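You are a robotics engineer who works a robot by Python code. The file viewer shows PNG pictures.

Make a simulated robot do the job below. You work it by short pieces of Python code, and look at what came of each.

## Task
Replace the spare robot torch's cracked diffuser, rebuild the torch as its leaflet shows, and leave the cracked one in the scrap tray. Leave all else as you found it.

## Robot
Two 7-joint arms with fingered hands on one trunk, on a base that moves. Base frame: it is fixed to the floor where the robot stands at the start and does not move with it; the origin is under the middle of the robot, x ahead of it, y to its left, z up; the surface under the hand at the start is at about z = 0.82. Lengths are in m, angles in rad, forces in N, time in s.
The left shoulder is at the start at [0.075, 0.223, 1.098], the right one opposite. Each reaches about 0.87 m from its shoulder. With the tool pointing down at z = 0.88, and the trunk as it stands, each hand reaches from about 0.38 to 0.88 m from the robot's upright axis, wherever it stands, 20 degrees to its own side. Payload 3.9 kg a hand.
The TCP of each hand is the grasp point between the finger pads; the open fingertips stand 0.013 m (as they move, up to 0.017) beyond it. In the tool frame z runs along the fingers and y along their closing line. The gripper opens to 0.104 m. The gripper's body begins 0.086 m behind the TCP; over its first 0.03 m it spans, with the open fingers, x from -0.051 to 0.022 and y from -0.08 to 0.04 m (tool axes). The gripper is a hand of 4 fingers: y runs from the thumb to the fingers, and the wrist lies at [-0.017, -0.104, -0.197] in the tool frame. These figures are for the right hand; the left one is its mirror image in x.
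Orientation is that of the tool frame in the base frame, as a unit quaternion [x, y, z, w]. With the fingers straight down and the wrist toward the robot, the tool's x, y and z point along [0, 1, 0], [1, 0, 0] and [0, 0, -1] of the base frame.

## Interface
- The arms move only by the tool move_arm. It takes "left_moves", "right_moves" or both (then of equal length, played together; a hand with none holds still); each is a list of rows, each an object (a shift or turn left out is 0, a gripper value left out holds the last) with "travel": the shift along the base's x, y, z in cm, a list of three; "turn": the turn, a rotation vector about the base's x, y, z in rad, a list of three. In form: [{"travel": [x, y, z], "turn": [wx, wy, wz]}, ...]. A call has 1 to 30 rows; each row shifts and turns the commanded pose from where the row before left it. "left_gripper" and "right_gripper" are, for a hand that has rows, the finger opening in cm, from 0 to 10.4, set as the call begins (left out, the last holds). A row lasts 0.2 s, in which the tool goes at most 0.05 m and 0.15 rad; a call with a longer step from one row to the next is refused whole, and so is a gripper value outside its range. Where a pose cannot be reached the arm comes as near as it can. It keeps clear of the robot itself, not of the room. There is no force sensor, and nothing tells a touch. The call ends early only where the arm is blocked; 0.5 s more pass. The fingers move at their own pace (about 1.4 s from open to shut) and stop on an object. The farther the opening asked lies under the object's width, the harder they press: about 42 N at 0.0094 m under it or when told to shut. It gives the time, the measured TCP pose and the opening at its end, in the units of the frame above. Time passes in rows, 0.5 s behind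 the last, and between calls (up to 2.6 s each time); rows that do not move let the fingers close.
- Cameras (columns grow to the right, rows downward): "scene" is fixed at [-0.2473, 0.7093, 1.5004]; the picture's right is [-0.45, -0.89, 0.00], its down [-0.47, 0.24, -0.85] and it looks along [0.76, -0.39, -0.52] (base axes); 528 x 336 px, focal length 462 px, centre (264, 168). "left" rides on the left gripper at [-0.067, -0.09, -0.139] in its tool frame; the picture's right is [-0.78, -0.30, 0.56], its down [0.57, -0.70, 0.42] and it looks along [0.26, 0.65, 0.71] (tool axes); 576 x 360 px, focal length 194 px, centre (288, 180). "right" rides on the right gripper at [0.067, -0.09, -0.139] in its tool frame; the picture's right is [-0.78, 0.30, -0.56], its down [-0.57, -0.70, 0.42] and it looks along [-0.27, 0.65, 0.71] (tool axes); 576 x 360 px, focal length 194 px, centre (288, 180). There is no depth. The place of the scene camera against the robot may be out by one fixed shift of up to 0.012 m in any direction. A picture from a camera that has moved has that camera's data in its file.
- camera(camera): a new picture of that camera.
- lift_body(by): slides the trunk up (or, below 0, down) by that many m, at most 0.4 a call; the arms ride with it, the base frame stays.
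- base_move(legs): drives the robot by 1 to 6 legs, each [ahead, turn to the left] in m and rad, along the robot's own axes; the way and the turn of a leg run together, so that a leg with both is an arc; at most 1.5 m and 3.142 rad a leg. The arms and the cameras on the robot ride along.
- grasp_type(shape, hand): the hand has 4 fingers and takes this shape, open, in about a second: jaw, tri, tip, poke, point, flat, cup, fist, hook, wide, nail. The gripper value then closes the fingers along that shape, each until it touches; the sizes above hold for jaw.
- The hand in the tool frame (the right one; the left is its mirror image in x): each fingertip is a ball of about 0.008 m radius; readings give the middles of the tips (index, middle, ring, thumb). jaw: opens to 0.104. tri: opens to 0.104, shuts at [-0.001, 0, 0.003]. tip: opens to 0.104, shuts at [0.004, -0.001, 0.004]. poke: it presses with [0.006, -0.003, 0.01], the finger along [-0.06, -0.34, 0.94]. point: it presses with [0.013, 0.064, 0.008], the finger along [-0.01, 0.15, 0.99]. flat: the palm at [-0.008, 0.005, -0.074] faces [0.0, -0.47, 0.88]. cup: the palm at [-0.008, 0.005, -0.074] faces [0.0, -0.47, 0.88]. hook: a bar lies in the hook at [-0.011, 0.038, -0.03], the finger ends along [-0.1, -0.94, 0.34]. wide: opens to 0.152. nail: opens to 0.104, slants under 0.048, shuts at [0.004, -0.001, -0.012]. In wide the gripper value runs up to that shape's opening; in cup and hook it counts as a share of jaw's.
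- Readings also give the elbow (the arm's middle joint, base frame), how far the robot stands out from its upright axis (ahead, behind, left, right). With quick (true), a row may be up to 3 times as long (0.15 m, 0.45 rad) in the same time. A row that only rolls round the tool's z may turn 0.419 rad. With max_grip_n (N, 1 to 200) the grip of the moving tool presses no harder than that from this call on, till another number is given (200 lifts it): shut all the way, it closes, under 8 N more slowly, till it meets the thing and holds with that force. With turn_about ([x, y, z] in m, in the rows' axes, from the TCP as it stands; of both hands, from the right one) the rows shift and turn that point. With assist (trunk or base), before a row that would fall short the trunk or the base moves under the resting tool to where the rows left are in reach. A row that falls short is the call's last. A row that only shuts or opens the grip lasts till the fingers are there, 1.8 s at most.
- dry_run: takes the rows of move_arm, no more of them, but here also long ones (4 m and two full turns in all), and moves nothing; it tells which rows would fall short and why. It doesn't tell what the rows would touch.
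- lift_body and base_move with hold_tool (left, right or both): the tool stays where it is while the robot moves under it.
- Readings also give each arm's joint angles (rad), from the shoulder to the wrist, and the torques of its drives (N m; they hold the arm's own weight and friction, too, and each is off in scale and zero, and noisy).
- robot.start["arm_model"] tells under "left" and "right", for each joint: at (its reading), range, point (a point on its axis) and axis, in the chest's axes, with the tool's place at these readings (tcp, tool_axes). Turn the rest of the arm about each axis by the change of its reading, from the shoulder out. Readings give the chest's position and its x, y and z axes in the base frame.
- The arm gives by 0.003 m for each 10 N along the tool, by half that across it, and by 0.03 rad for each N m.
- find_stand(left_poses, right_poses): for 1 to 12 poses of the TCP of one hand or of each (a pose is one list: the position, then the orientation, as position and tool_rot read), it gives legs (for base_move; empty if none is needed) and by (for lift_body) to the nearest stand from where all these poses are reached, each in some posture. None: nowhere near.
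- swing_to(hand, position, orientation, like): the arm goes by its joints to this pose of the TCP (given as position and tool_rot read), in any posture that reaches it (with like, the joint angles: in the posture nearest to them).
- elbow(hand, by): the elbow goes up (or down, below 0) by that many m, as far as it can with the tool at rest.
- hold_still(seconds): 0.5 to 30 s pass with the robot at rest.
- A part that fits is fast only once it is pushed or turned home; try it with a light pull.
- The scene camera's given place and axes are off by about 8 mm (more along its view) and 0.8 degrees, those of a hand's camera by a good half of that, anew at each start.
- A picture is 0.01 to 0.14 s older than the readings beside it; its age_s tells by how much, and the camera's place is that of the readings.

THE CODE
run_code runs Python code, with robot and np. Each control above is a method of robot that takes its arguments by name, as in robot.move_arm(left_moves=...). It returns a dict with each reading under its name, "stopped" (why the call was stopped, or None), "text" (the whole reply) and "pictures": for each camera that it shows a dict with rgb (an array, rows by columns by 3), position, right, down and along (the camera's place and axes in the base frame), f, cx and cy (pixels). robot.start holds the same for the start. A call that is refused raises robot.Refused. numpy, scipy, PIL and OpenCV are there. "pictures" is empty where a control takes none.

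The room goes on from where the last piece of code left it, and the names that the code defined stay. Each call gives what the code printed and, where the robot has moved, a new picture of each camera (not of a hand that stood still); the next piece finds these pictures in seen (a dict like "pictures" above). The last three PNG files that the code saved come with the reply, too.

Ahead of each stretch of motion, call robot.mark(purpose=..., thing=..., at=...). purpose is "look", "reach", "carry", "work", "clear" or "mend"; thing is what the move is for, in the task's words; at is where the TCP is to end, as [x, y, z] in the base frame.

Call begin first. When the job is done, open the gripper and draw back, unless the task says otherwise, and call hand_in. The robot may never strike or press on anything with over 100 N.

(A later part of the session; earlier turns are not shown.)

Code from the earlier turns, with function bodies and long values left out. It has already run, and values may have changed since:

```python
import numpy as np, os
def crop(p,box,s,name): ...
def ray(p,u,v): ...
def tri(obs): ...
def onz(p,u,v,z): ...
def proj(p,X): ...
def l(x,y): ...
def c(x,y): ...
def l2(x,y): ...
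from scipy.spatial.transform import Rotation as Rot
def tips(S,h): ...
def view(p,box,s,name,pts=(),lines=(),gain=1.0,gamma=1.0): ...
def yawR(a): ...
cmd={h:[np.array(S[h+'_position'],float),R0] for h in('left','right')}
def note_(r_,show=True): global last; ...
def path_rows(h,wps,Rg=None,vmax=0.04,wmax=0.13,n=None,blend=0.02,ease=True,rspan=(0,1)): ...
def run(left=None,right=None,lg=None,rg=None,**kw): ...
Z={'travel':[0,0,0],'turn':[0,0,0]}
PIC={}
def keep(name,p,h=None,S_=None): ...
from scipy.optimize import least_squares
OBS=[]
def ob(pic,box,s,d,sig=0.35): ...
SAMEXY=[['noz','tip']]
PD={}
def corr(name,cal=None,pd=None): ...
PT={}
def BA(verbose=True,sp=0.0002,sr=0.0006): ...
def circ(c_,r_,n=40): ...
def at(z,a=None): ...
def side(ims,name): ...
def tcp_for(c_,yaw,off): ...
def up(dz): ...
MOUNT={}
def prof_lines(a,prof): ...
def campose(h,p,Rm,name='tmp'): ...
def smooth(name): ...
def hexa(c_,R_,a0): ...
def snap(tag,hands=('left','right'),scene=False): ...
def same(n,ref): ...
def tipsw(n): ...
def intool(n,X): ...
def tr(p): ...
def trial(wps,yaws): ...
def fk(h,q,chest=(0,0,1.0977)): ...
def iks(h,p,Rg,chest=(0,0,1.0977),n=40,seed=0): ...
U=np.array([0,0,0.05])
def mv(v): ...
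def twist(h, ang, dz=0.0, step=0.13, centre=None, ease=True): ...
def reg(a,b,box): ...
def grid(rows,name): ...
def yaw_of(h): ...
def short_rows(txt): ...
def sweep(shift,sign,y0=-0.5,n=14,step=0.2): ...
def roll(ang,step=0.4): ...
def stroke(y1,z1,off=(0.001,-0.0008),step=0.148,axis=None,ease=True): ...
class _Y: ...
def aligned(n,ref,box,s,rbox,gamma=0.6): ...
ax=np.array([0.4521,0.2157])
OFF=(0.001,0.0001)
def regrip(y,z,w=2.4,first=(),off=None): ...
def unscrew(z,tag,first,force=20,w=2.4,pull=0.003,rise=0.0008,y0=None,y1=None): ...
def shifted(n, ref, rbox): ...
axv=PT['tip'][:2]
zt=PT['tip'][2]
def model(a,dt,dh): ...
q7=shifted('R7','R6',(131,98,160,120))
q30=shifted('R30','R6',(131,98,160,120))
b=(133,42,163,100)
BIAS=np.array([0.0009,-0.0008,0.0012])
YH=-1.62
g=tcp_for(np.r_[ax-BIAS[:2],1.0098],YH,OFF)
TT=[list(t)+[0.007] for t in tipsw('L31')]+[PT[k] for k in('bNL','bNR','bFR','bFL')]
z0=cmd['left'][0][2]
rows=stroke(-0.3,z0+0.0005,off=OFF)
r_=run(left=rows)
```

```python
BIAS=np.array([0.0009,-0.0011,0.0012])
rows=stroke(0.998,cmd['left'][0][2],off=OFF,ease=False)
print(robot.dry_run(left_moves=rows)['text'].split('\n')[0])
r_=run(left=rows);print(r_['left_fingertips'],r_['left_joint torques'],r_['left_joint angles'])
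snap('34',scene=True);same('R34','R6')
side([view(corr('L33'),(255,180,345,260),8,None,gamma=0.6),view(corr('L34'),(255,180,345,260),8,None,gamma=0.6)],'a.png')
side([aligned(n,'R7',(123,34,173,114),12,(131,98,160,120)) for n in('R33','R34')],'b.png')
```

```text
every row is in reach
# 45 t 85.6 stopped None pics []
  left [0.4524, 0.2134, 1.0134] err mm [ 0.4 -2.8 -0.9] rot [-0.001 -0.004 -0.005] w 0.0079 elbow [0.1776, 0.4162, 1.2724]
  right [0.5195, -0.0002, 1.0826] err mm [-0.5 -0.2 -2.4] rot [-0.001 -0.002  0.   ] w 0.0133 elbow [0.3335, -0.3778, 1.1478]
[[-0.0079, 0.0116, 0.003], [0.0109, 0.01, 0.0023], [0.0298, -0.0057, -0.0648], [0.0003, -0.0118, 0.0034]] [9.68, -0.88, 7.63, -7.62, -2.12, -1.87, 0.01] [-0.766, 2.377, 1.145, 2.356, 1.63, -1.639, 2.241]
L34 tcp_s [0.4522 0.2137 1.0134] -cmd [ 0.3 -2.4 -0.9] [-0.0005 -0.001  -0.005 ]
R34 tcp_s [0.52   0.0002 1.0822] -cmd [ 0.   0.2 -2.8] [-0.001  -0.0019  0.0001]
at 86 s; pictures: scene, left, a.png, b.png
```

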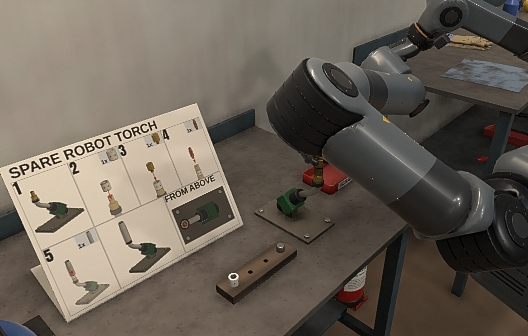

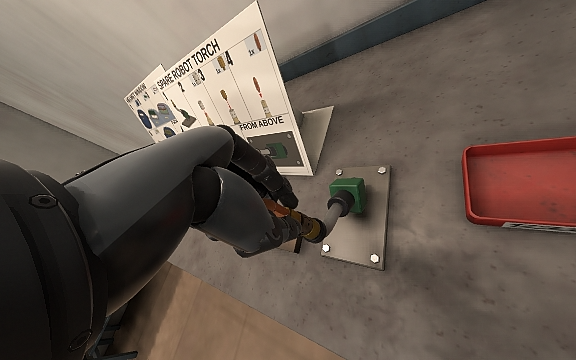

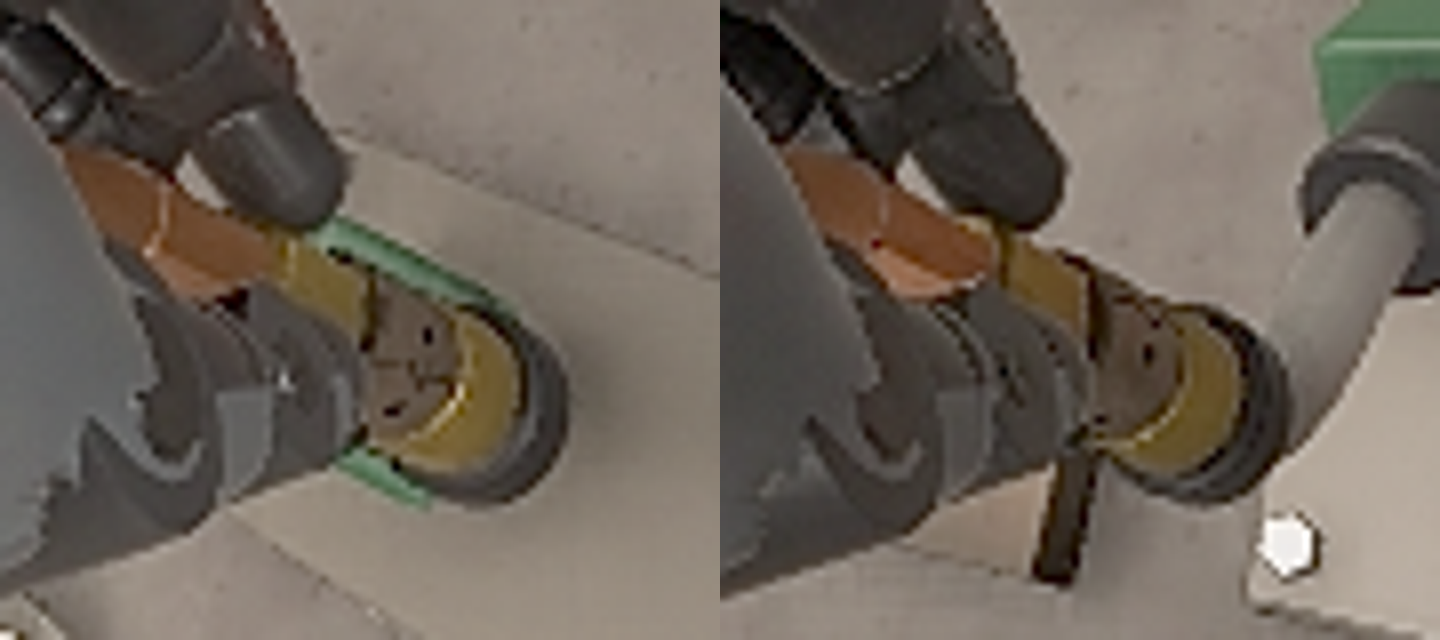

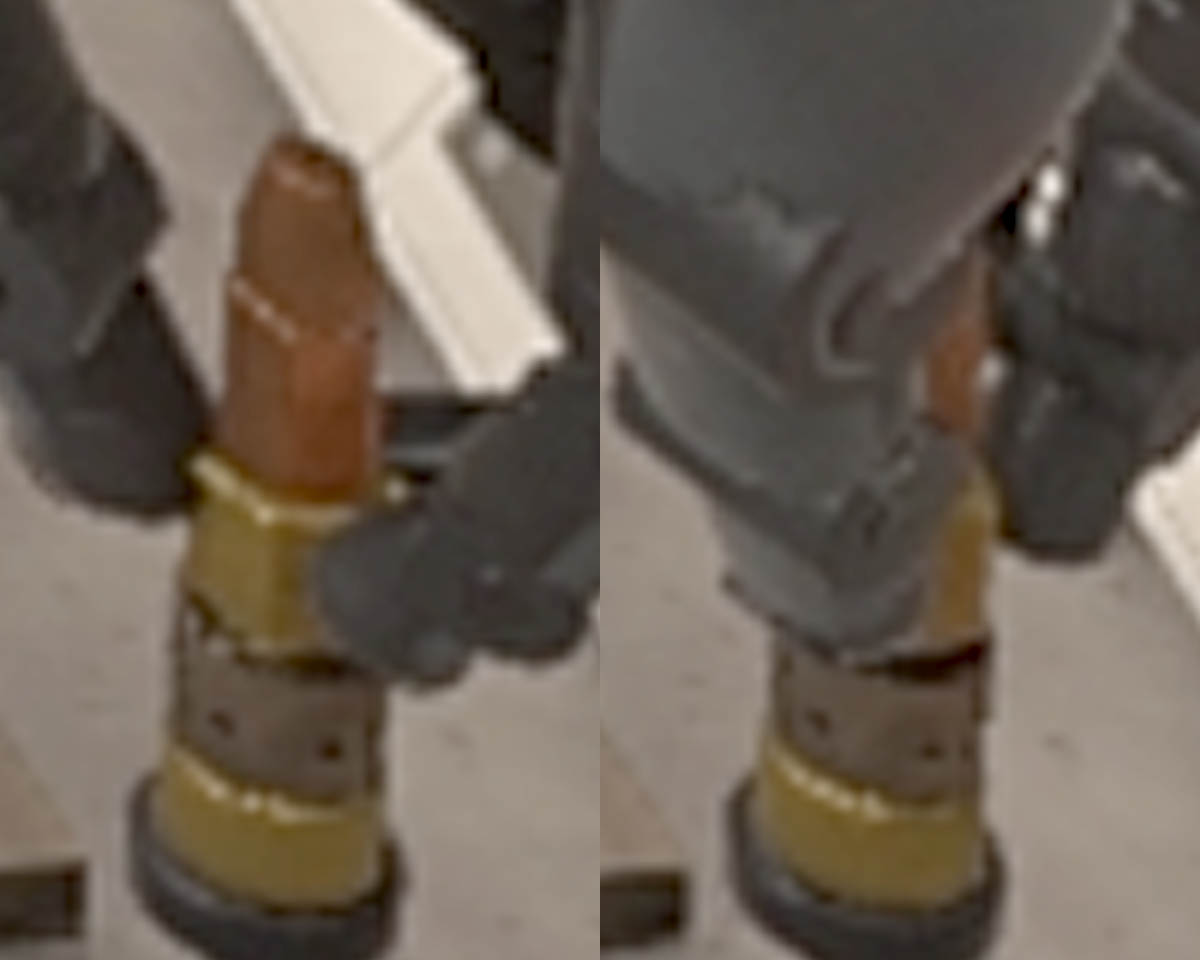

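```python
Y1=0.998;Y0=Y1-np.pi
unscrew(1.0112,'35',[up(-0.002)],w=2.9,pull=0.0035)
side([view(corr('L35a'),(255,180,345,260),8,None,gamma=0.6),view(corr('L35'),(255,180,345,260),8,None,gamma=0.6)],'a.png')
side([aligned(n,'R7',(128,34,168,114),12,(131,98,160,120)) for n in('R35a','R34','R35')],'b.png')
```

```text
# 46 t 88.2 stopped None pics []
  left [0.4513, 0.2174, 1.0122] err mm [ 0.9 -0.   1. ] rot [-0.004 -0.007 -0.009] w 0.0302 elbow [0.1993, 0.4252, 1.2494]
  right [0.519, 0.0002, 1.0832] err mm [-1.   0.2 -1.8] rot [-0.001 -0.002  0.   ] w 0.0133 elbow [0.3335, -0.3778, 1.1478]
L35a tcp_s [0.451  0.2174 1.0122] -cmd [0.5 0.  1. ] [-0.0037 -0.0075 -0.0093]
R35a tcp_s [0.5195 0.0007 1.0828] -cmd [-0.5  0.7 -2.2] [-0.0012 -0.0022 -0.0001]
# 47 t 90.6 stopped None pics []
  left [0.4515, 0.2171, 1.0117] err mm [ 1.1 -0.3  0.5] rot [-0.003 -0.003 -0.007] w 0.0106 elbow [0.2006, 0.4275, 1.2464]
  right [0.5199, 0.0001, 1.0828] err mm [-0.1  0.1 -2.2] rot [-0.001 -0.002  0.   ] w 0.0133 elbow [0.3335, -0.3778, 1.1478]
[[-0.0075, 0.0118, 0.0042], [0.0111, 0.0112, 0.0029], [0.0293, -0.0064, -0.0626], [-0.0006, -0.0135, 0.0022]]
# 48 t 95.4 stopped None pics []
  left [0.4511, 0.2162, 1.0164] err mm [-0.9  0.   0.9] rot [ 0.001  0.002 -0.007] w 0.0098 elbow [0.1801, 0.4233, 1.2687]
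  right [0.5198, -0.0005, 1.0835] err mm [-0.2 -0.5 -1.5] rot [-0.001 -0.002  0.   ] w 0.0133 elbow [0.3335, -0.3778, 1.1478]
[[-0.0075, 0.0118, 0.0042], [0.0118, 0.0104, 0.0025], [0.0304, -0.0049, -0.0641], [-0.0013, -0.0114, 0.0023]] [8.8, 0.63, 7.35, -5.45, -1.29, -0.55, 0.0]
L35 tcp_s [0.4514 0.2168 1.0172] -cmd [-0.6  0.6  1.7] [ 0.0001  0.0034 -0.0071]
R35 tcp_s [ 0.5203 -0.0005  1.0834] -cmd [ 0.3 -0.5 -1.6] [-0.0002 -0.0025 -0.0001]
at 95 s; pictures: scene, left, a.png, b.png
```

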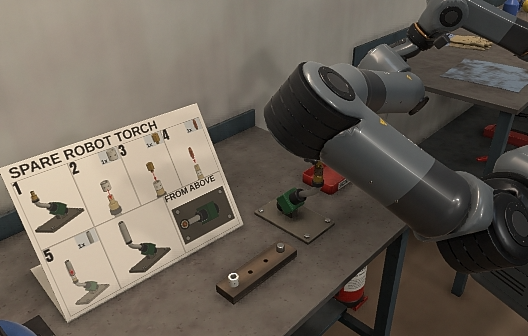

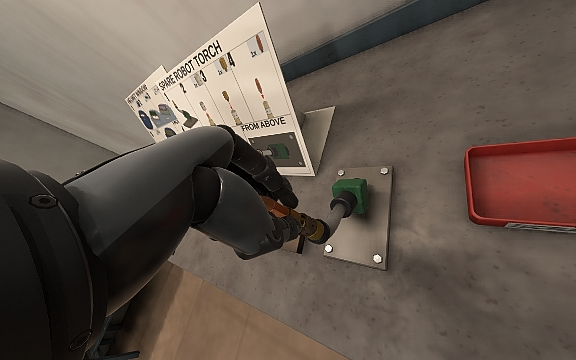

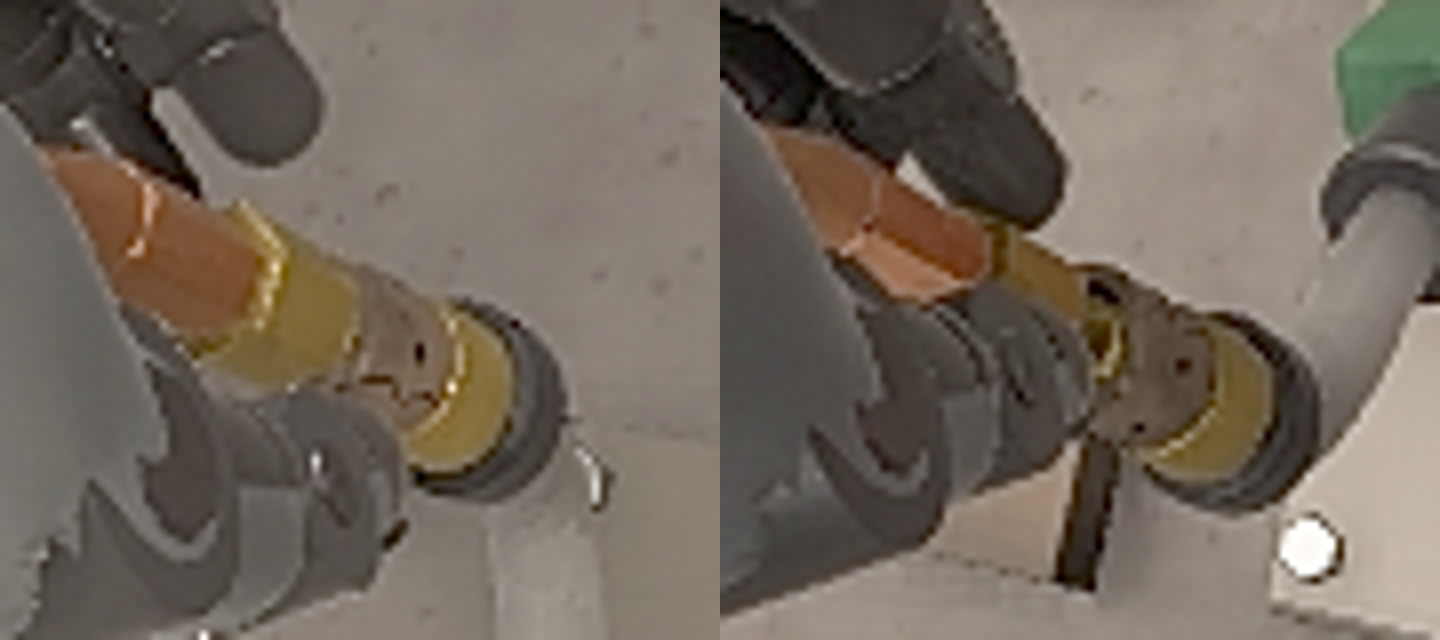

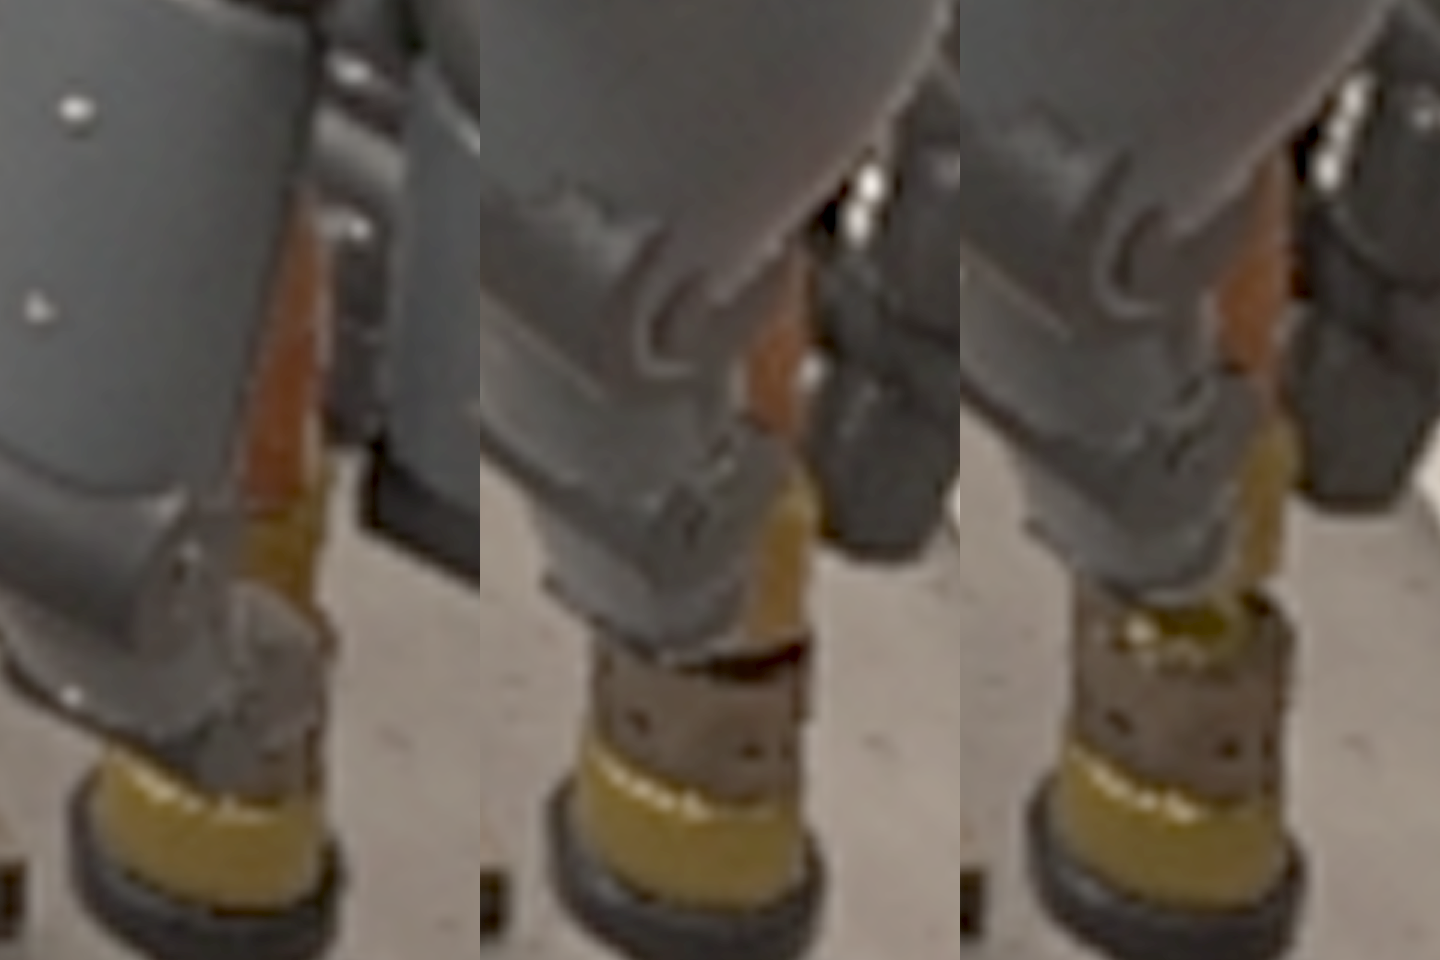

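```python
YB=-0.35
h1=np.r_[PT['h1'][:2],0.856]
robot.mark(purpose='carry',thing='tip holder with its contact tip, to a hole in the block',at=list(h1))
p=cmd['left'][0].copy()
print(trial([p+[0,0,0.016],[0.445,0.24,1.035],[0.42,0.32,1.0],h1+U,h1],[0.998,YB,YB,YB,YB]))
rows=[up(0.004),up(0.006),up(0.006)]
sv=cmd['left'][0].copy();cmd['left'][0]=p+[0,0,0.016]
rows+=path_rows('left',[[0.448,0.232,1.036]],yawR(YB),wmax=0.148);cmd['left'][0]=sv
r_=run(left=rows);print(r_['left_fingertips'],r_['left_joint torques'],r_['left_joint angles'])
snap('36',scene=True);same('R36','R6')
view(corr('L36'),(245,175,355,270),12,'a.png',gamma=0.6)
view(corr('R36'),(105,10,190,125),11,'b.png',gamma=0.6)
```

```text
every row is in reach
# 49 t 98.5 stopped None pics []
  left [0.4481, 0.2301, 1.0368] err mm [ 0.1 -1.9  0.8] rot [ 0.004 -0.002 -0.005] w 0.0098 elbow [0.0796, 0.4997, 1.1871]
  right [0.5191, -0.0003, 1.0837] err mm [-0.9 -0.3 -1.3] rot [-0.001 -0.002  0.   ] w 0.0141 elbow [0.3335, -0.3778, 1.1478]
[[-0.0075, 0.0118, 0.0042], [0.0118, 0.0104, 0.0025], [0.0304, -0.0049, -0.0641], [-0.0009, -0.0109, 0.0028]] [6.14, 3.92, 8.31, -4.62, -1.05, 0.67, 0.09] [-0.744, 1.845, 1.124, 2.428, 1.674, -1.058, 0.635]
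L36 tcp_s [0.4476 0.2313 1.037 ] -cmd [-0.4 -0.7  1. ] [ 0.005  -0.0021 -0.0063]
R36 tcp_s [ 0.5198 -0.0002  1.0836] -cmd [-0.2 -0.2 -1.4] [-0.0002 -0.0025 -0.    ]
at 99 s; pictures: scene, left, a.png, b.png
```

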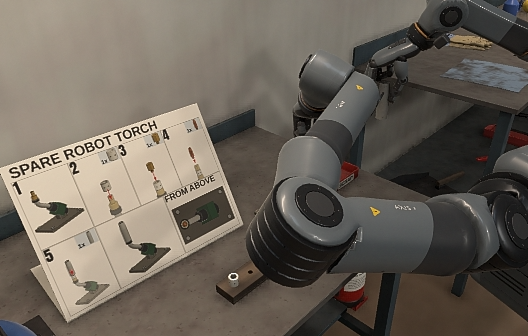

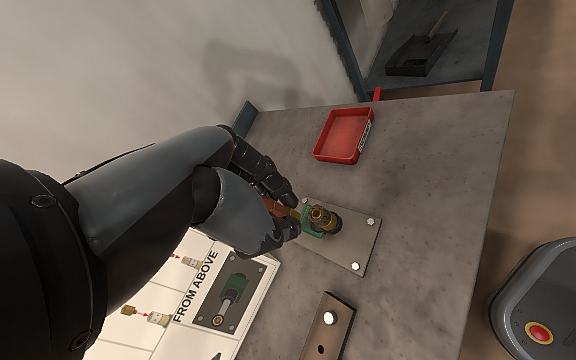

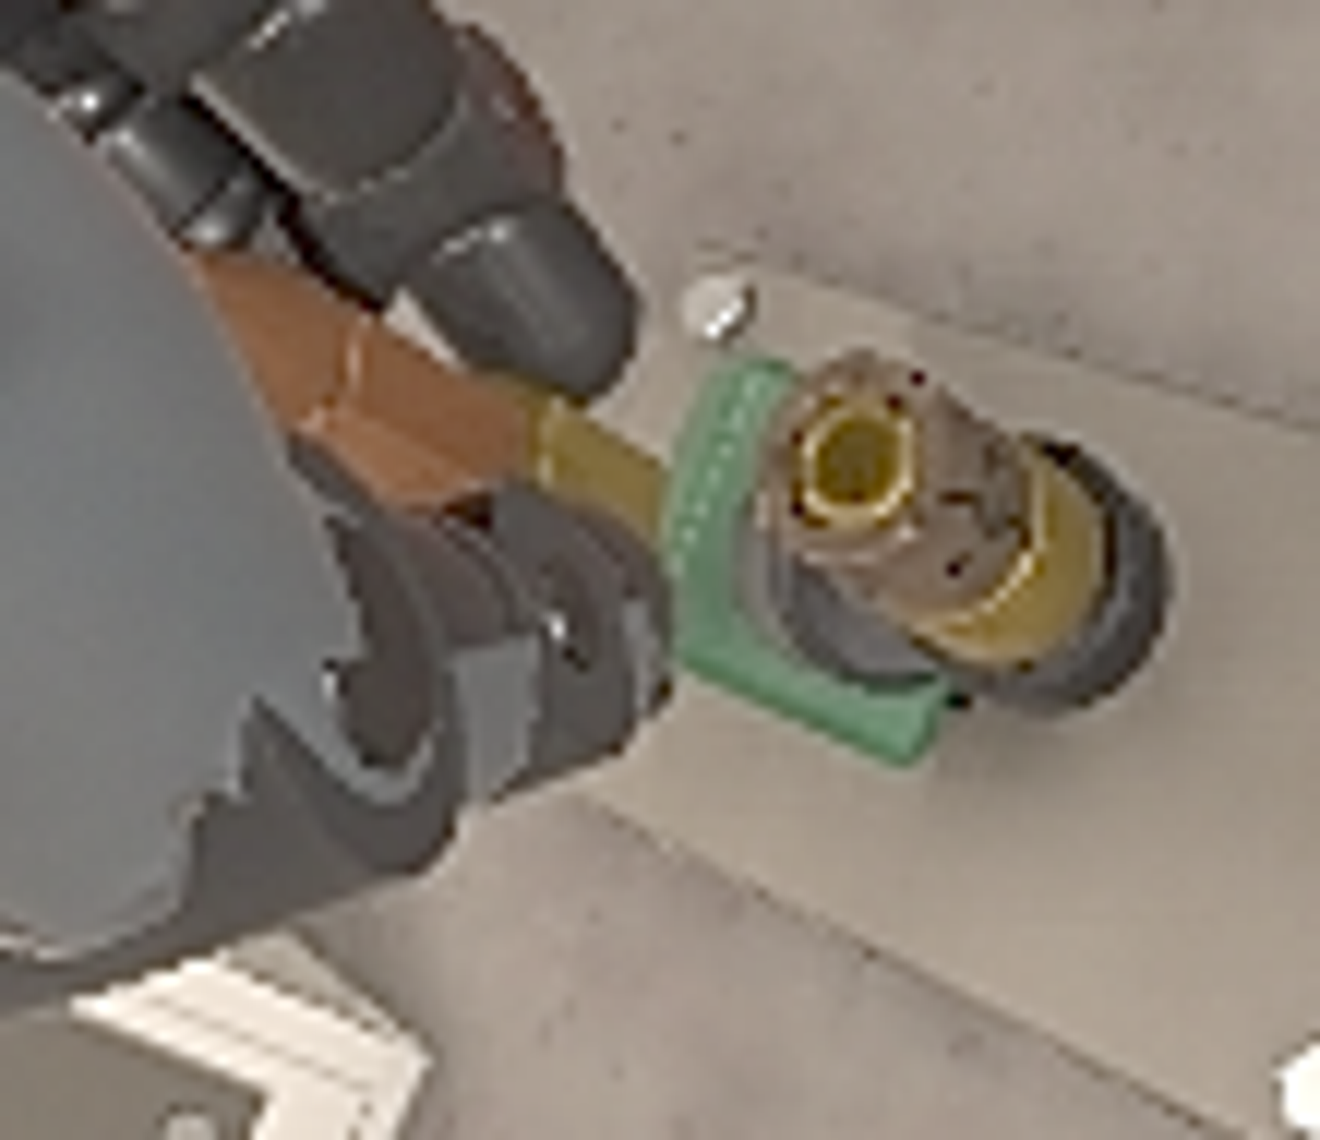

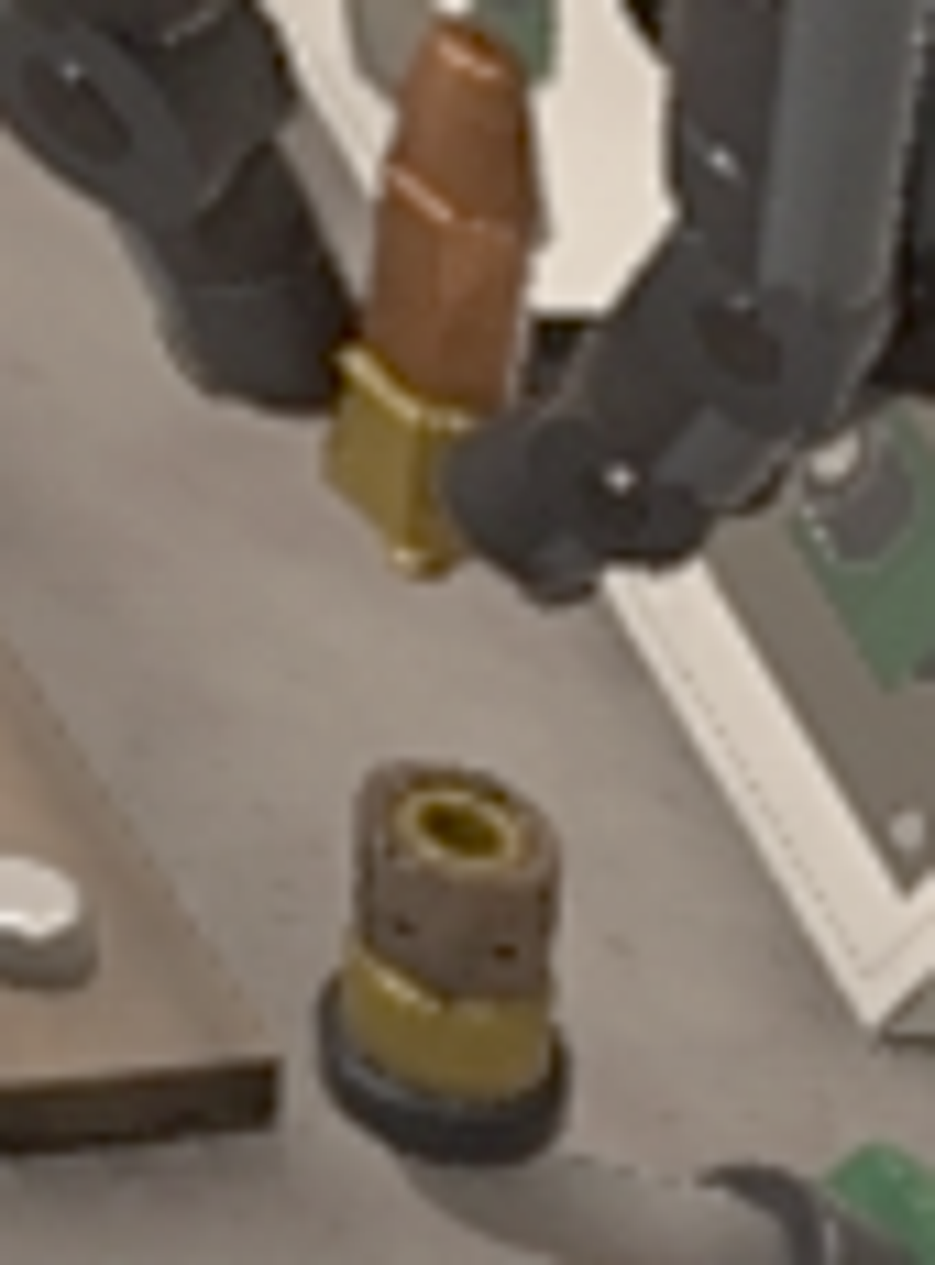

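```python
def blob(n,X,rad=6,dark=False,q=None):
    # centroid of the bright (or dark) blob near the projection of X
    q=q or corr(n);uv=proj(q,X);g=PIC[n]['rgb'].astype(float).mean(2)
    for it in range(4):
        x0,y0=int(round(uv[0]-rad-1)),int(round(uv[1]-rad-1));N=int(2*rad+3)
        if x0<0 or y0<0 or x0+N>g.shape[1] or y0+N>g.shape[0]:return None
        w=g[y0:y0+N,x0:x0+N];yy,xx=np.mgrid[y0:y0+N,x0:x0+N]+0.5
        d=np.hypot(xx-uv[0],yy-uv[1]);bg=np.median(w[(d>rad-1)&(d<rad+1)])
        v=(bg-w) if dark else (w-bg);pk=np.percentile(v[d<rad],85)
        if pk<15:return None
        v=np.clip((v-0.2*pk)/(0.6*pk),0,1)*(d<rad)
        uv=np.array([(v*xx).sum(),(v*yy).sum()])/v.sum()
    return uv
def auto(n,ids,sig=0.3,tol=2.5):
    q=corr(n)
    for k in ids:
        X=PT[k];r_={'peg':0.0085,'h1':0.005,'h2':0.005}.get(k,0.0062)
        pr=max(np.linalg.norm(proj(q,X+np.array(d)*r_)-proj(q,X)) for d in([1,0,0],[0,1,0],[.7,.7,0],[.7,-.7,0]))
        uv=blob(n,X,rad=pr+2.0,dark=k[0]=='h')
        if uv is not None and np.linalg.norm(uv-proj(q,X))<tol:
            OBS.append((n,k,uv[0],uv[1],sig));print(n,k,np.round(uv-proj(q,X),2),end='; ')
    print()
auto('L36',['bNL','bNR','bFR','peg','h1'])
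ob('L36',(245,175),12,dict(spig=(856,463)),0.25)
d,_=reg('R6','R36',(131,98,160,120));print(d)
OBS.append(('R6','spig',105+457/11-d[0],10+828/11-d[1],0.25))
SAMEXY[0].append('spig')
BA(verbose=False,sp=0.0005,sr=0.0012);print(PT['spig'],PT['tip'],PT['h1'],PT['h2'])
axv=PT['tip'][:2].copy()
def partT(x): return Rot.from_rotvec([x[3],x[4],0])*Rot.from_rotvec([0,0,x[5]]),np.array(x[:3])
def HX(k,R_,z): return np.array([R_*np.cos(k*np.pi/3),R_*np.sin(k*np.pi/3),z])
ZT,ZX,ZH,RT,RH,ZS=0.0495,0.0358,0.0165,0.0063,0.0086,-0.007
def sub_lines(x):
    Rm,t=partT(x)
    ls=[circ([0,0,ZT],0.003),hexa([0,0,ZX],RT,0),hexa([0,0,ZH],RH,0),hexa([0,0,0],RH,0),circ([0,0,ZS],0.0035)]
    return [list(Rm.apply(np.array(l_))+t) for l_ in ls]
def fit_part(x0,pts,edges=(),prior=None):
    def res(x):
        Rm,t=partT(x);r_=[]
        for q,uv,X in pts:r_+=list((proj(q,Rm.apply(X)+t)-uv)/0.3)
        for q,uv,A,B in edges:
            a,b=proj(q,Rm.apply(A)+t),proj(q,Rm.apply(B)+t);n_=np.array([a[1]-b[1],b[0]-a[0]]);r_.append(n_@(uv-a)/np.linalg.norm(n_)/0.3)
        if prior is not None:r_+=list((x-x0)/np.array(prior))
        return np.array(r_)
    s_=least_squares(res,x0,x_scale=[1e-3]*3+[0.02]*3);print(np.round(res(s_.x),1),'sd',np.sqrt(np.diag(np.linalg.inv(s_.jac.T@s_.jac))));return s_.x
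qR=shifted('R36','R6',(131,98,160,120));qL=corr('L36')
UR=lambda x,y:np.array([105+x/11,10+y/11]);UL=lambda x,y:np.array([245+x/12,175+y/12])
x0=np.r_[PIC['L36']['tcp_s']+PIC['L36']['R_s'].apply([0.001,0,0.013]),0,0,YB+np.pi/6]
# corners: k=4 points to -y (right camera), k=3 to -x (left camera)
x=fit_part(x0,[(qR,UR(468,45),[0,0,ZT]),(qR,UR(447,220),HX(4,RT,ZX)),(qR,UR(418,418),HX(4,RH,ZH)),(qR,UR(398,555),HX(4,RH,0)),(qR,UR(390,168),HX(3,RT,ZX)),(qR,UR(342,348),HX(3,RH,ZH)),(qL,UL(335,402),HX(3,RT,ZX))],
  [(qL,UL(548,450),HX(3,RH,ZH),HX(4,RH,ZH)),(qL,UL(662,500),HX(3,RH,0),HX(4,RH,0)),(qL,UL(610,428),HX(4,RH,0),HX(4,RH,ZH)),(qL,UL(440,352),HX(5,RT,ZX),HX(5,RT,ZH))],prior=[.005]*3+[.2]*3)
print(x);XS=x
side([view(qL,(250,185,320,240),12,None,lines=sub_lines(x),gamma=0.6),view(qR,(125,5,165,70),14,None,lines=sub_lines(x),gamma=0.6)],'a.png')
Rm,t=partT(x);print('stub end in tool',intool('L36',Rm.apply([0,0,ZS])+t),'bottom',intool('L36',t),'top',intool('L36',Rm.apply([0,0,ZT])+t))
```

```text
L36 bNL [-0.11 -0.71]; L36 bNR [-0.09 -0.72]; L36 bFR [-0.28 -0.56]; L36 peg [-0.09 -0.69]; L36 h1 [ 0.1  -0.63]; 
[0.094  0.0209]
[0.4515 0.2159 0.9932] [0.4516 0.2159 1.0433] [0.3978 0.3726 0.8398] [0.3831 0.4153 0.8399]
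[ 3.4 -0.1 -1.3  0.1 -0.3 -0.5  1.6  0.6 -1.8 -0.8 -0.4 -0.4  2.4  0.5
  2.2 -1.  -0.1 -0.3  0.4 -0.2 -0.5 -0.1  0.2 -0.2] sd [0.0003 0.0003 0.0002 0.0096 0.0071 0.0269]
[ 0.4501  0.2312  1.0215 -0.0117  0.0468  0.1407]
stub end in tool [0.0001 0.0025 0.0224] bottom [0.0004 0.0027 0.0154] top [ 0.002   0.0047 -0.0341]
at 99 s; pictures: a.png
```

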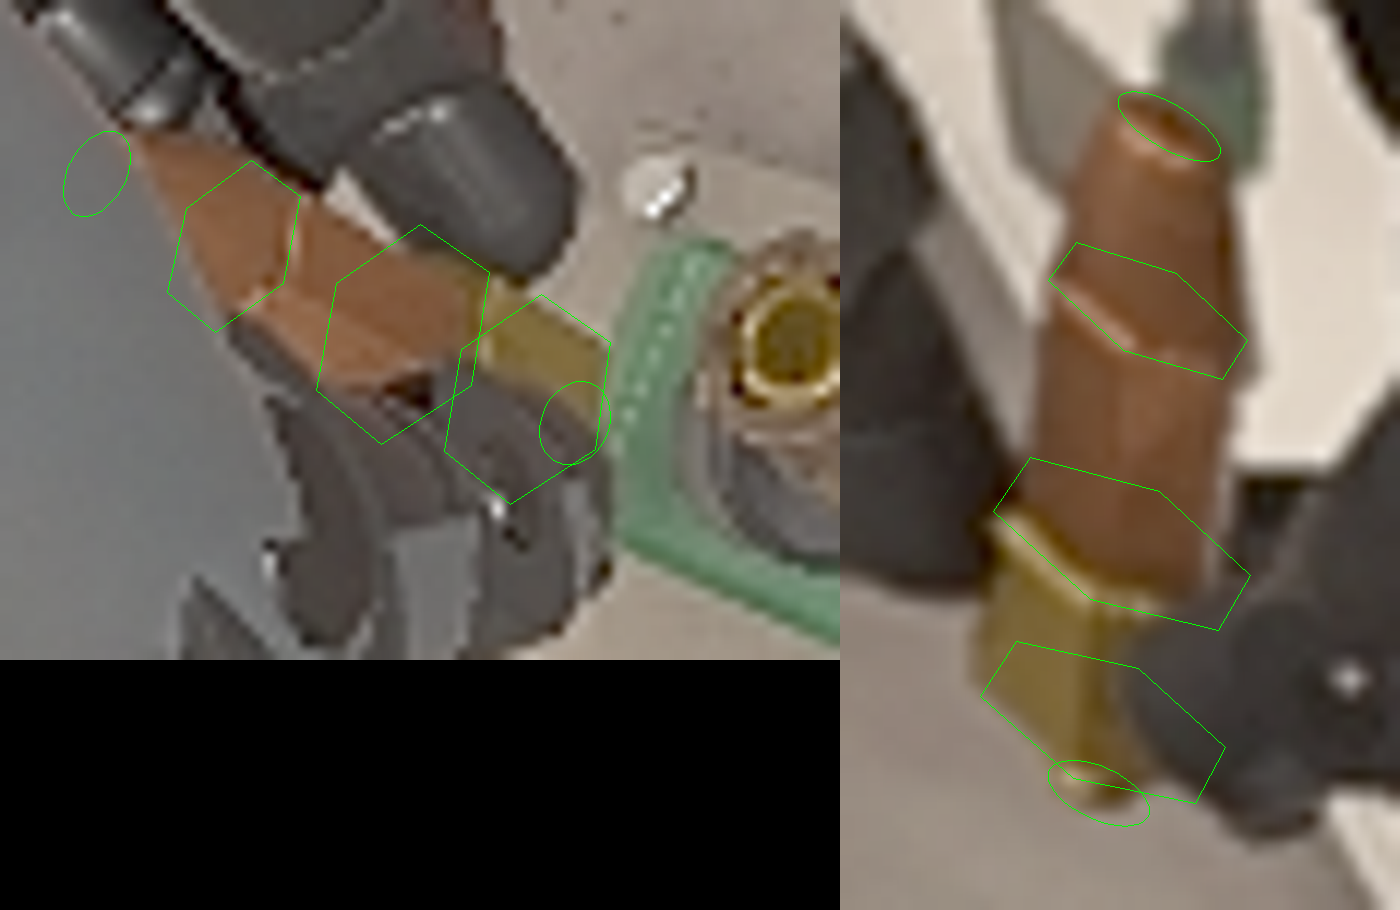

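```python
def toolpose(n):
    p=PIC[n];pd=PD.get(n,np.zeros(6));Rm=Rot.from_rotvec(pd[3:])*p['R_s']
    return p['position']+pd[:3]-Rm.apply(MOUNT[p['cam']][0]),Rm
def in_hand(n,x):
    t0,Rt=toolpose(n);Rm,t=partT(x);return Rt.inv()*Rm,Rt.inv().apply(t-t0)
GR,Gt=in_hand('L36',XS);ZS=-0.006
def upright(GR,yaw):
    Ry=yawR(yaw);a=(Ry*GR).apply([0,0,1]);v=np.cross(a,[0,0,1])
    return Rot.from_rotvec(v/np.linalg.norm(v)*np.arcsin(np.linalg.norm(v)))*Ry
Rg=Rot.from_rotvec([-0.003,0.002,0])*upright(GR,YB)
BIAS=np.array([0.0,-0.0009,0.001])
goal=PT['h1']-Rg.apply(Gt)-BIAS;print(goal,Gt)
rows=path_rows('left',[[0.428,0.315,1.02],goal+[0,0,0.06],goal+[0,0,0.016]],Rg,vmax=0.035,blend=0.06)
print(len(rows),robot.dry_run(left_moves=rows+[up(-0.016)])['text'].split('\n')[0])
r_=run(left=rows);print(r_['left_fingertips'],r_['left_joint angles'])
snap('37',scene=True);same('R37','R6')
t0,Rt=toolpose('L37');Rp=Rt*GR;tp=t0+Rt.apply(Gt)
def sub_lines2(Rm,t):
    ls=[circ([0,0,ZT],0.003),hexa([0,0,ZX],RT,0),hexa([0,0,ZH],RH,0),hexa([0,0,0],RH,0),circ([0,0,ZS],0.0035)]
    return [list(Rm.apply(np.array(l_))+t) for l_ in ls]
ln=sub_lines2(Rp,tp)+[circ(PT['h1'],0.005),circ(PT['h2'],0.005),circ(PT['peg'],0.0085),circ(PT['dif'],0.0095)]
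print(tp-PT['h1'])
view(corr('L37'),(230,130,400,300),7,'a.png',lines=ln,gamma=0.6)
side([view(shifted('R37','R6',(131,98,160,120)),(45,20,125,110),10,None,lines=ln,gamma=0.6),view(corr('C37'),(235,220,295,290),12,None,lines=ln,gamma=0.6)],'b.png')
```

```text
[0.3944 0.3739 0.8541] [0.0004 0.0027 0.0154]
9 every row is in reach
# 50 t 100.7 stopped None pics []
  left [0.3947, 0.3742, 0.8706] err mm [0.3 0.3 0.5] rot [ 0.004 -0.    -0.01 ] w 0.0098 elbow [-0.0516, 0.4876, 1.063]
  right [0.519, -0.0002, 1.0838] err mm [-1.  -0.2 -1.2] rot [-0.001 -0.002  0.   ] w 0.0141 elbow [0.3335, -0.3778, 1.1478]
[[-0.0075, 0.0118, 0.0042], [0.0118, 0.0104, 0.0025], [0.0304, -0.0049, -0.0641], [-0.0009, -0.0109, 0.0028]] [-0.892, 1.237, 0.698, 2.492, 1.279, -0.899, 0.113]
L37 tcp_s [0.3948 0.3742 0.8708] -cmd [0.4 0.3 0.7] [ 0.0046  0.0007 -0.0095]
R37 tcp_s [0.5193 0.0004 1.0838] -cmd [-0.7  0.4 -1.2] [-0.     -0.0026 -0.    ]
[0.0004 0.0012 0.0157]
at 101 s; pictures: scene, left, a.png, b.png
```

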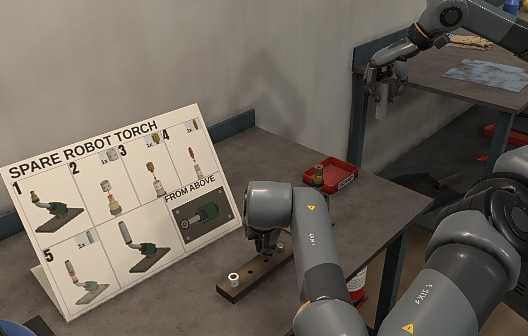

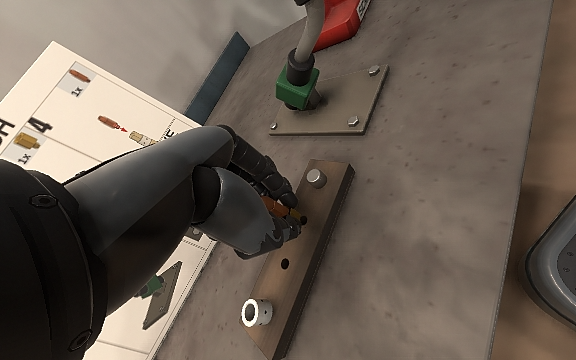

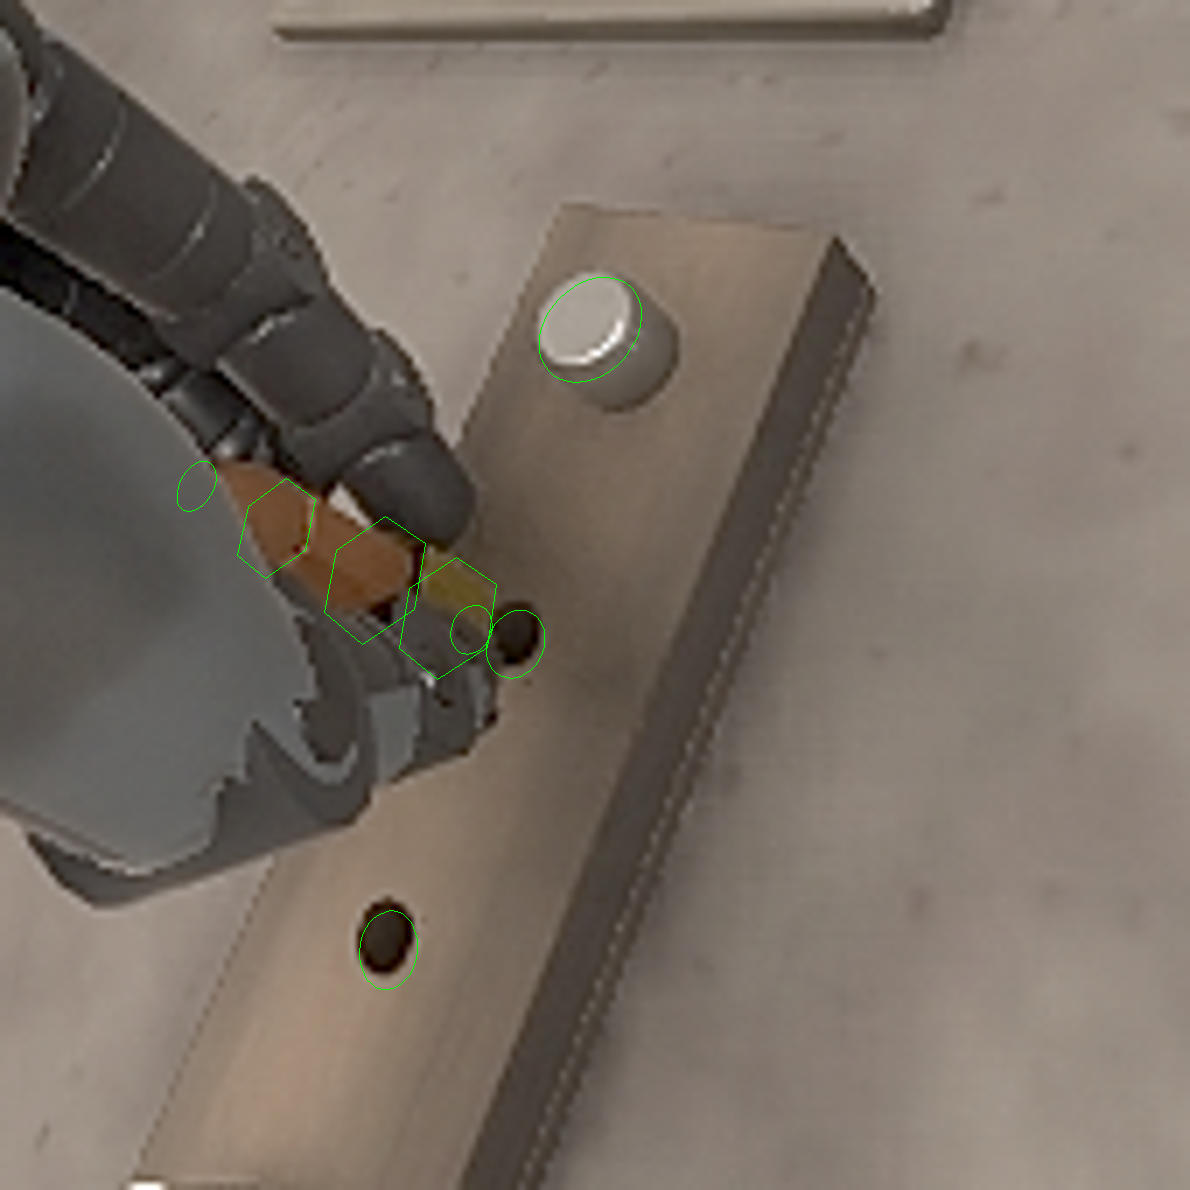

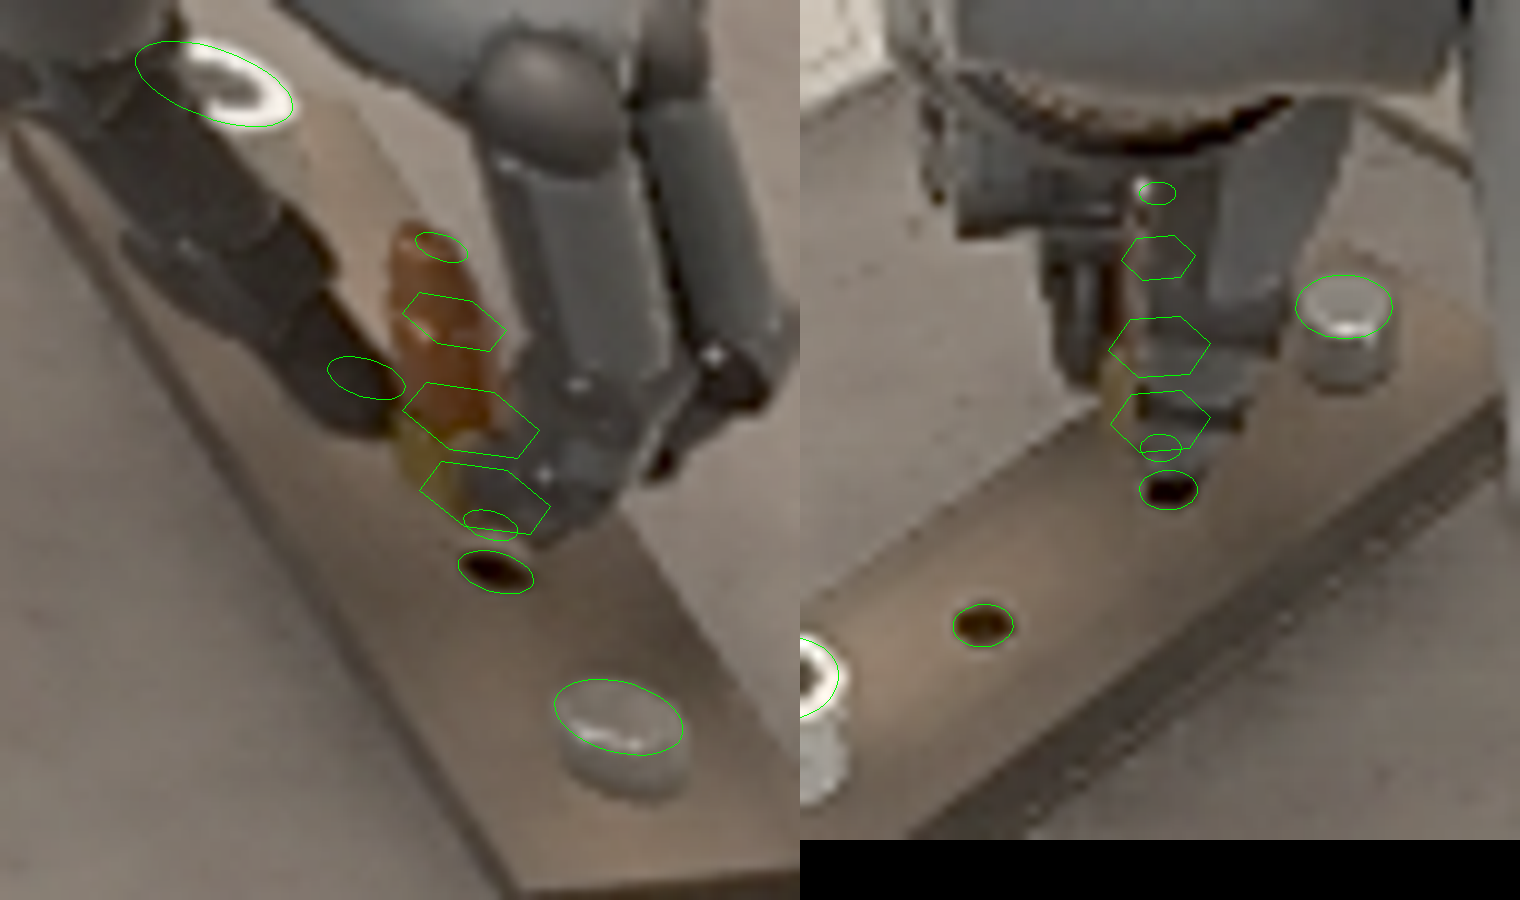

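```python
ob('L37',(230,130),7,dict(peg=(585,319),h1=(515,634),h2=(386,938)),0.25)
ob('L37',(230,130),7,dict(kFR=(566,203),kNR=(836,236)),0.6)
view(corr('L37'),(230,285,290,340),12,'c.png',pts=[PT['dif']],gamma=0.8)
view(corr('L37'),(260,55,400,145),8,'b.png',pts=[PT[k] for k in('bNL','bNR','bFL')],gamma=0.8)
q37=shifted('R37','R6',(131,98,160,120))
side([view(q37,(75,36,110,86),18,None,gamma=0.5),view(corr('C37'),(252,230,277,266),25,None,gamma=0.45)],'a.png')
```

```text
at 101 s; pictures: c.png, b.png, a.png
```

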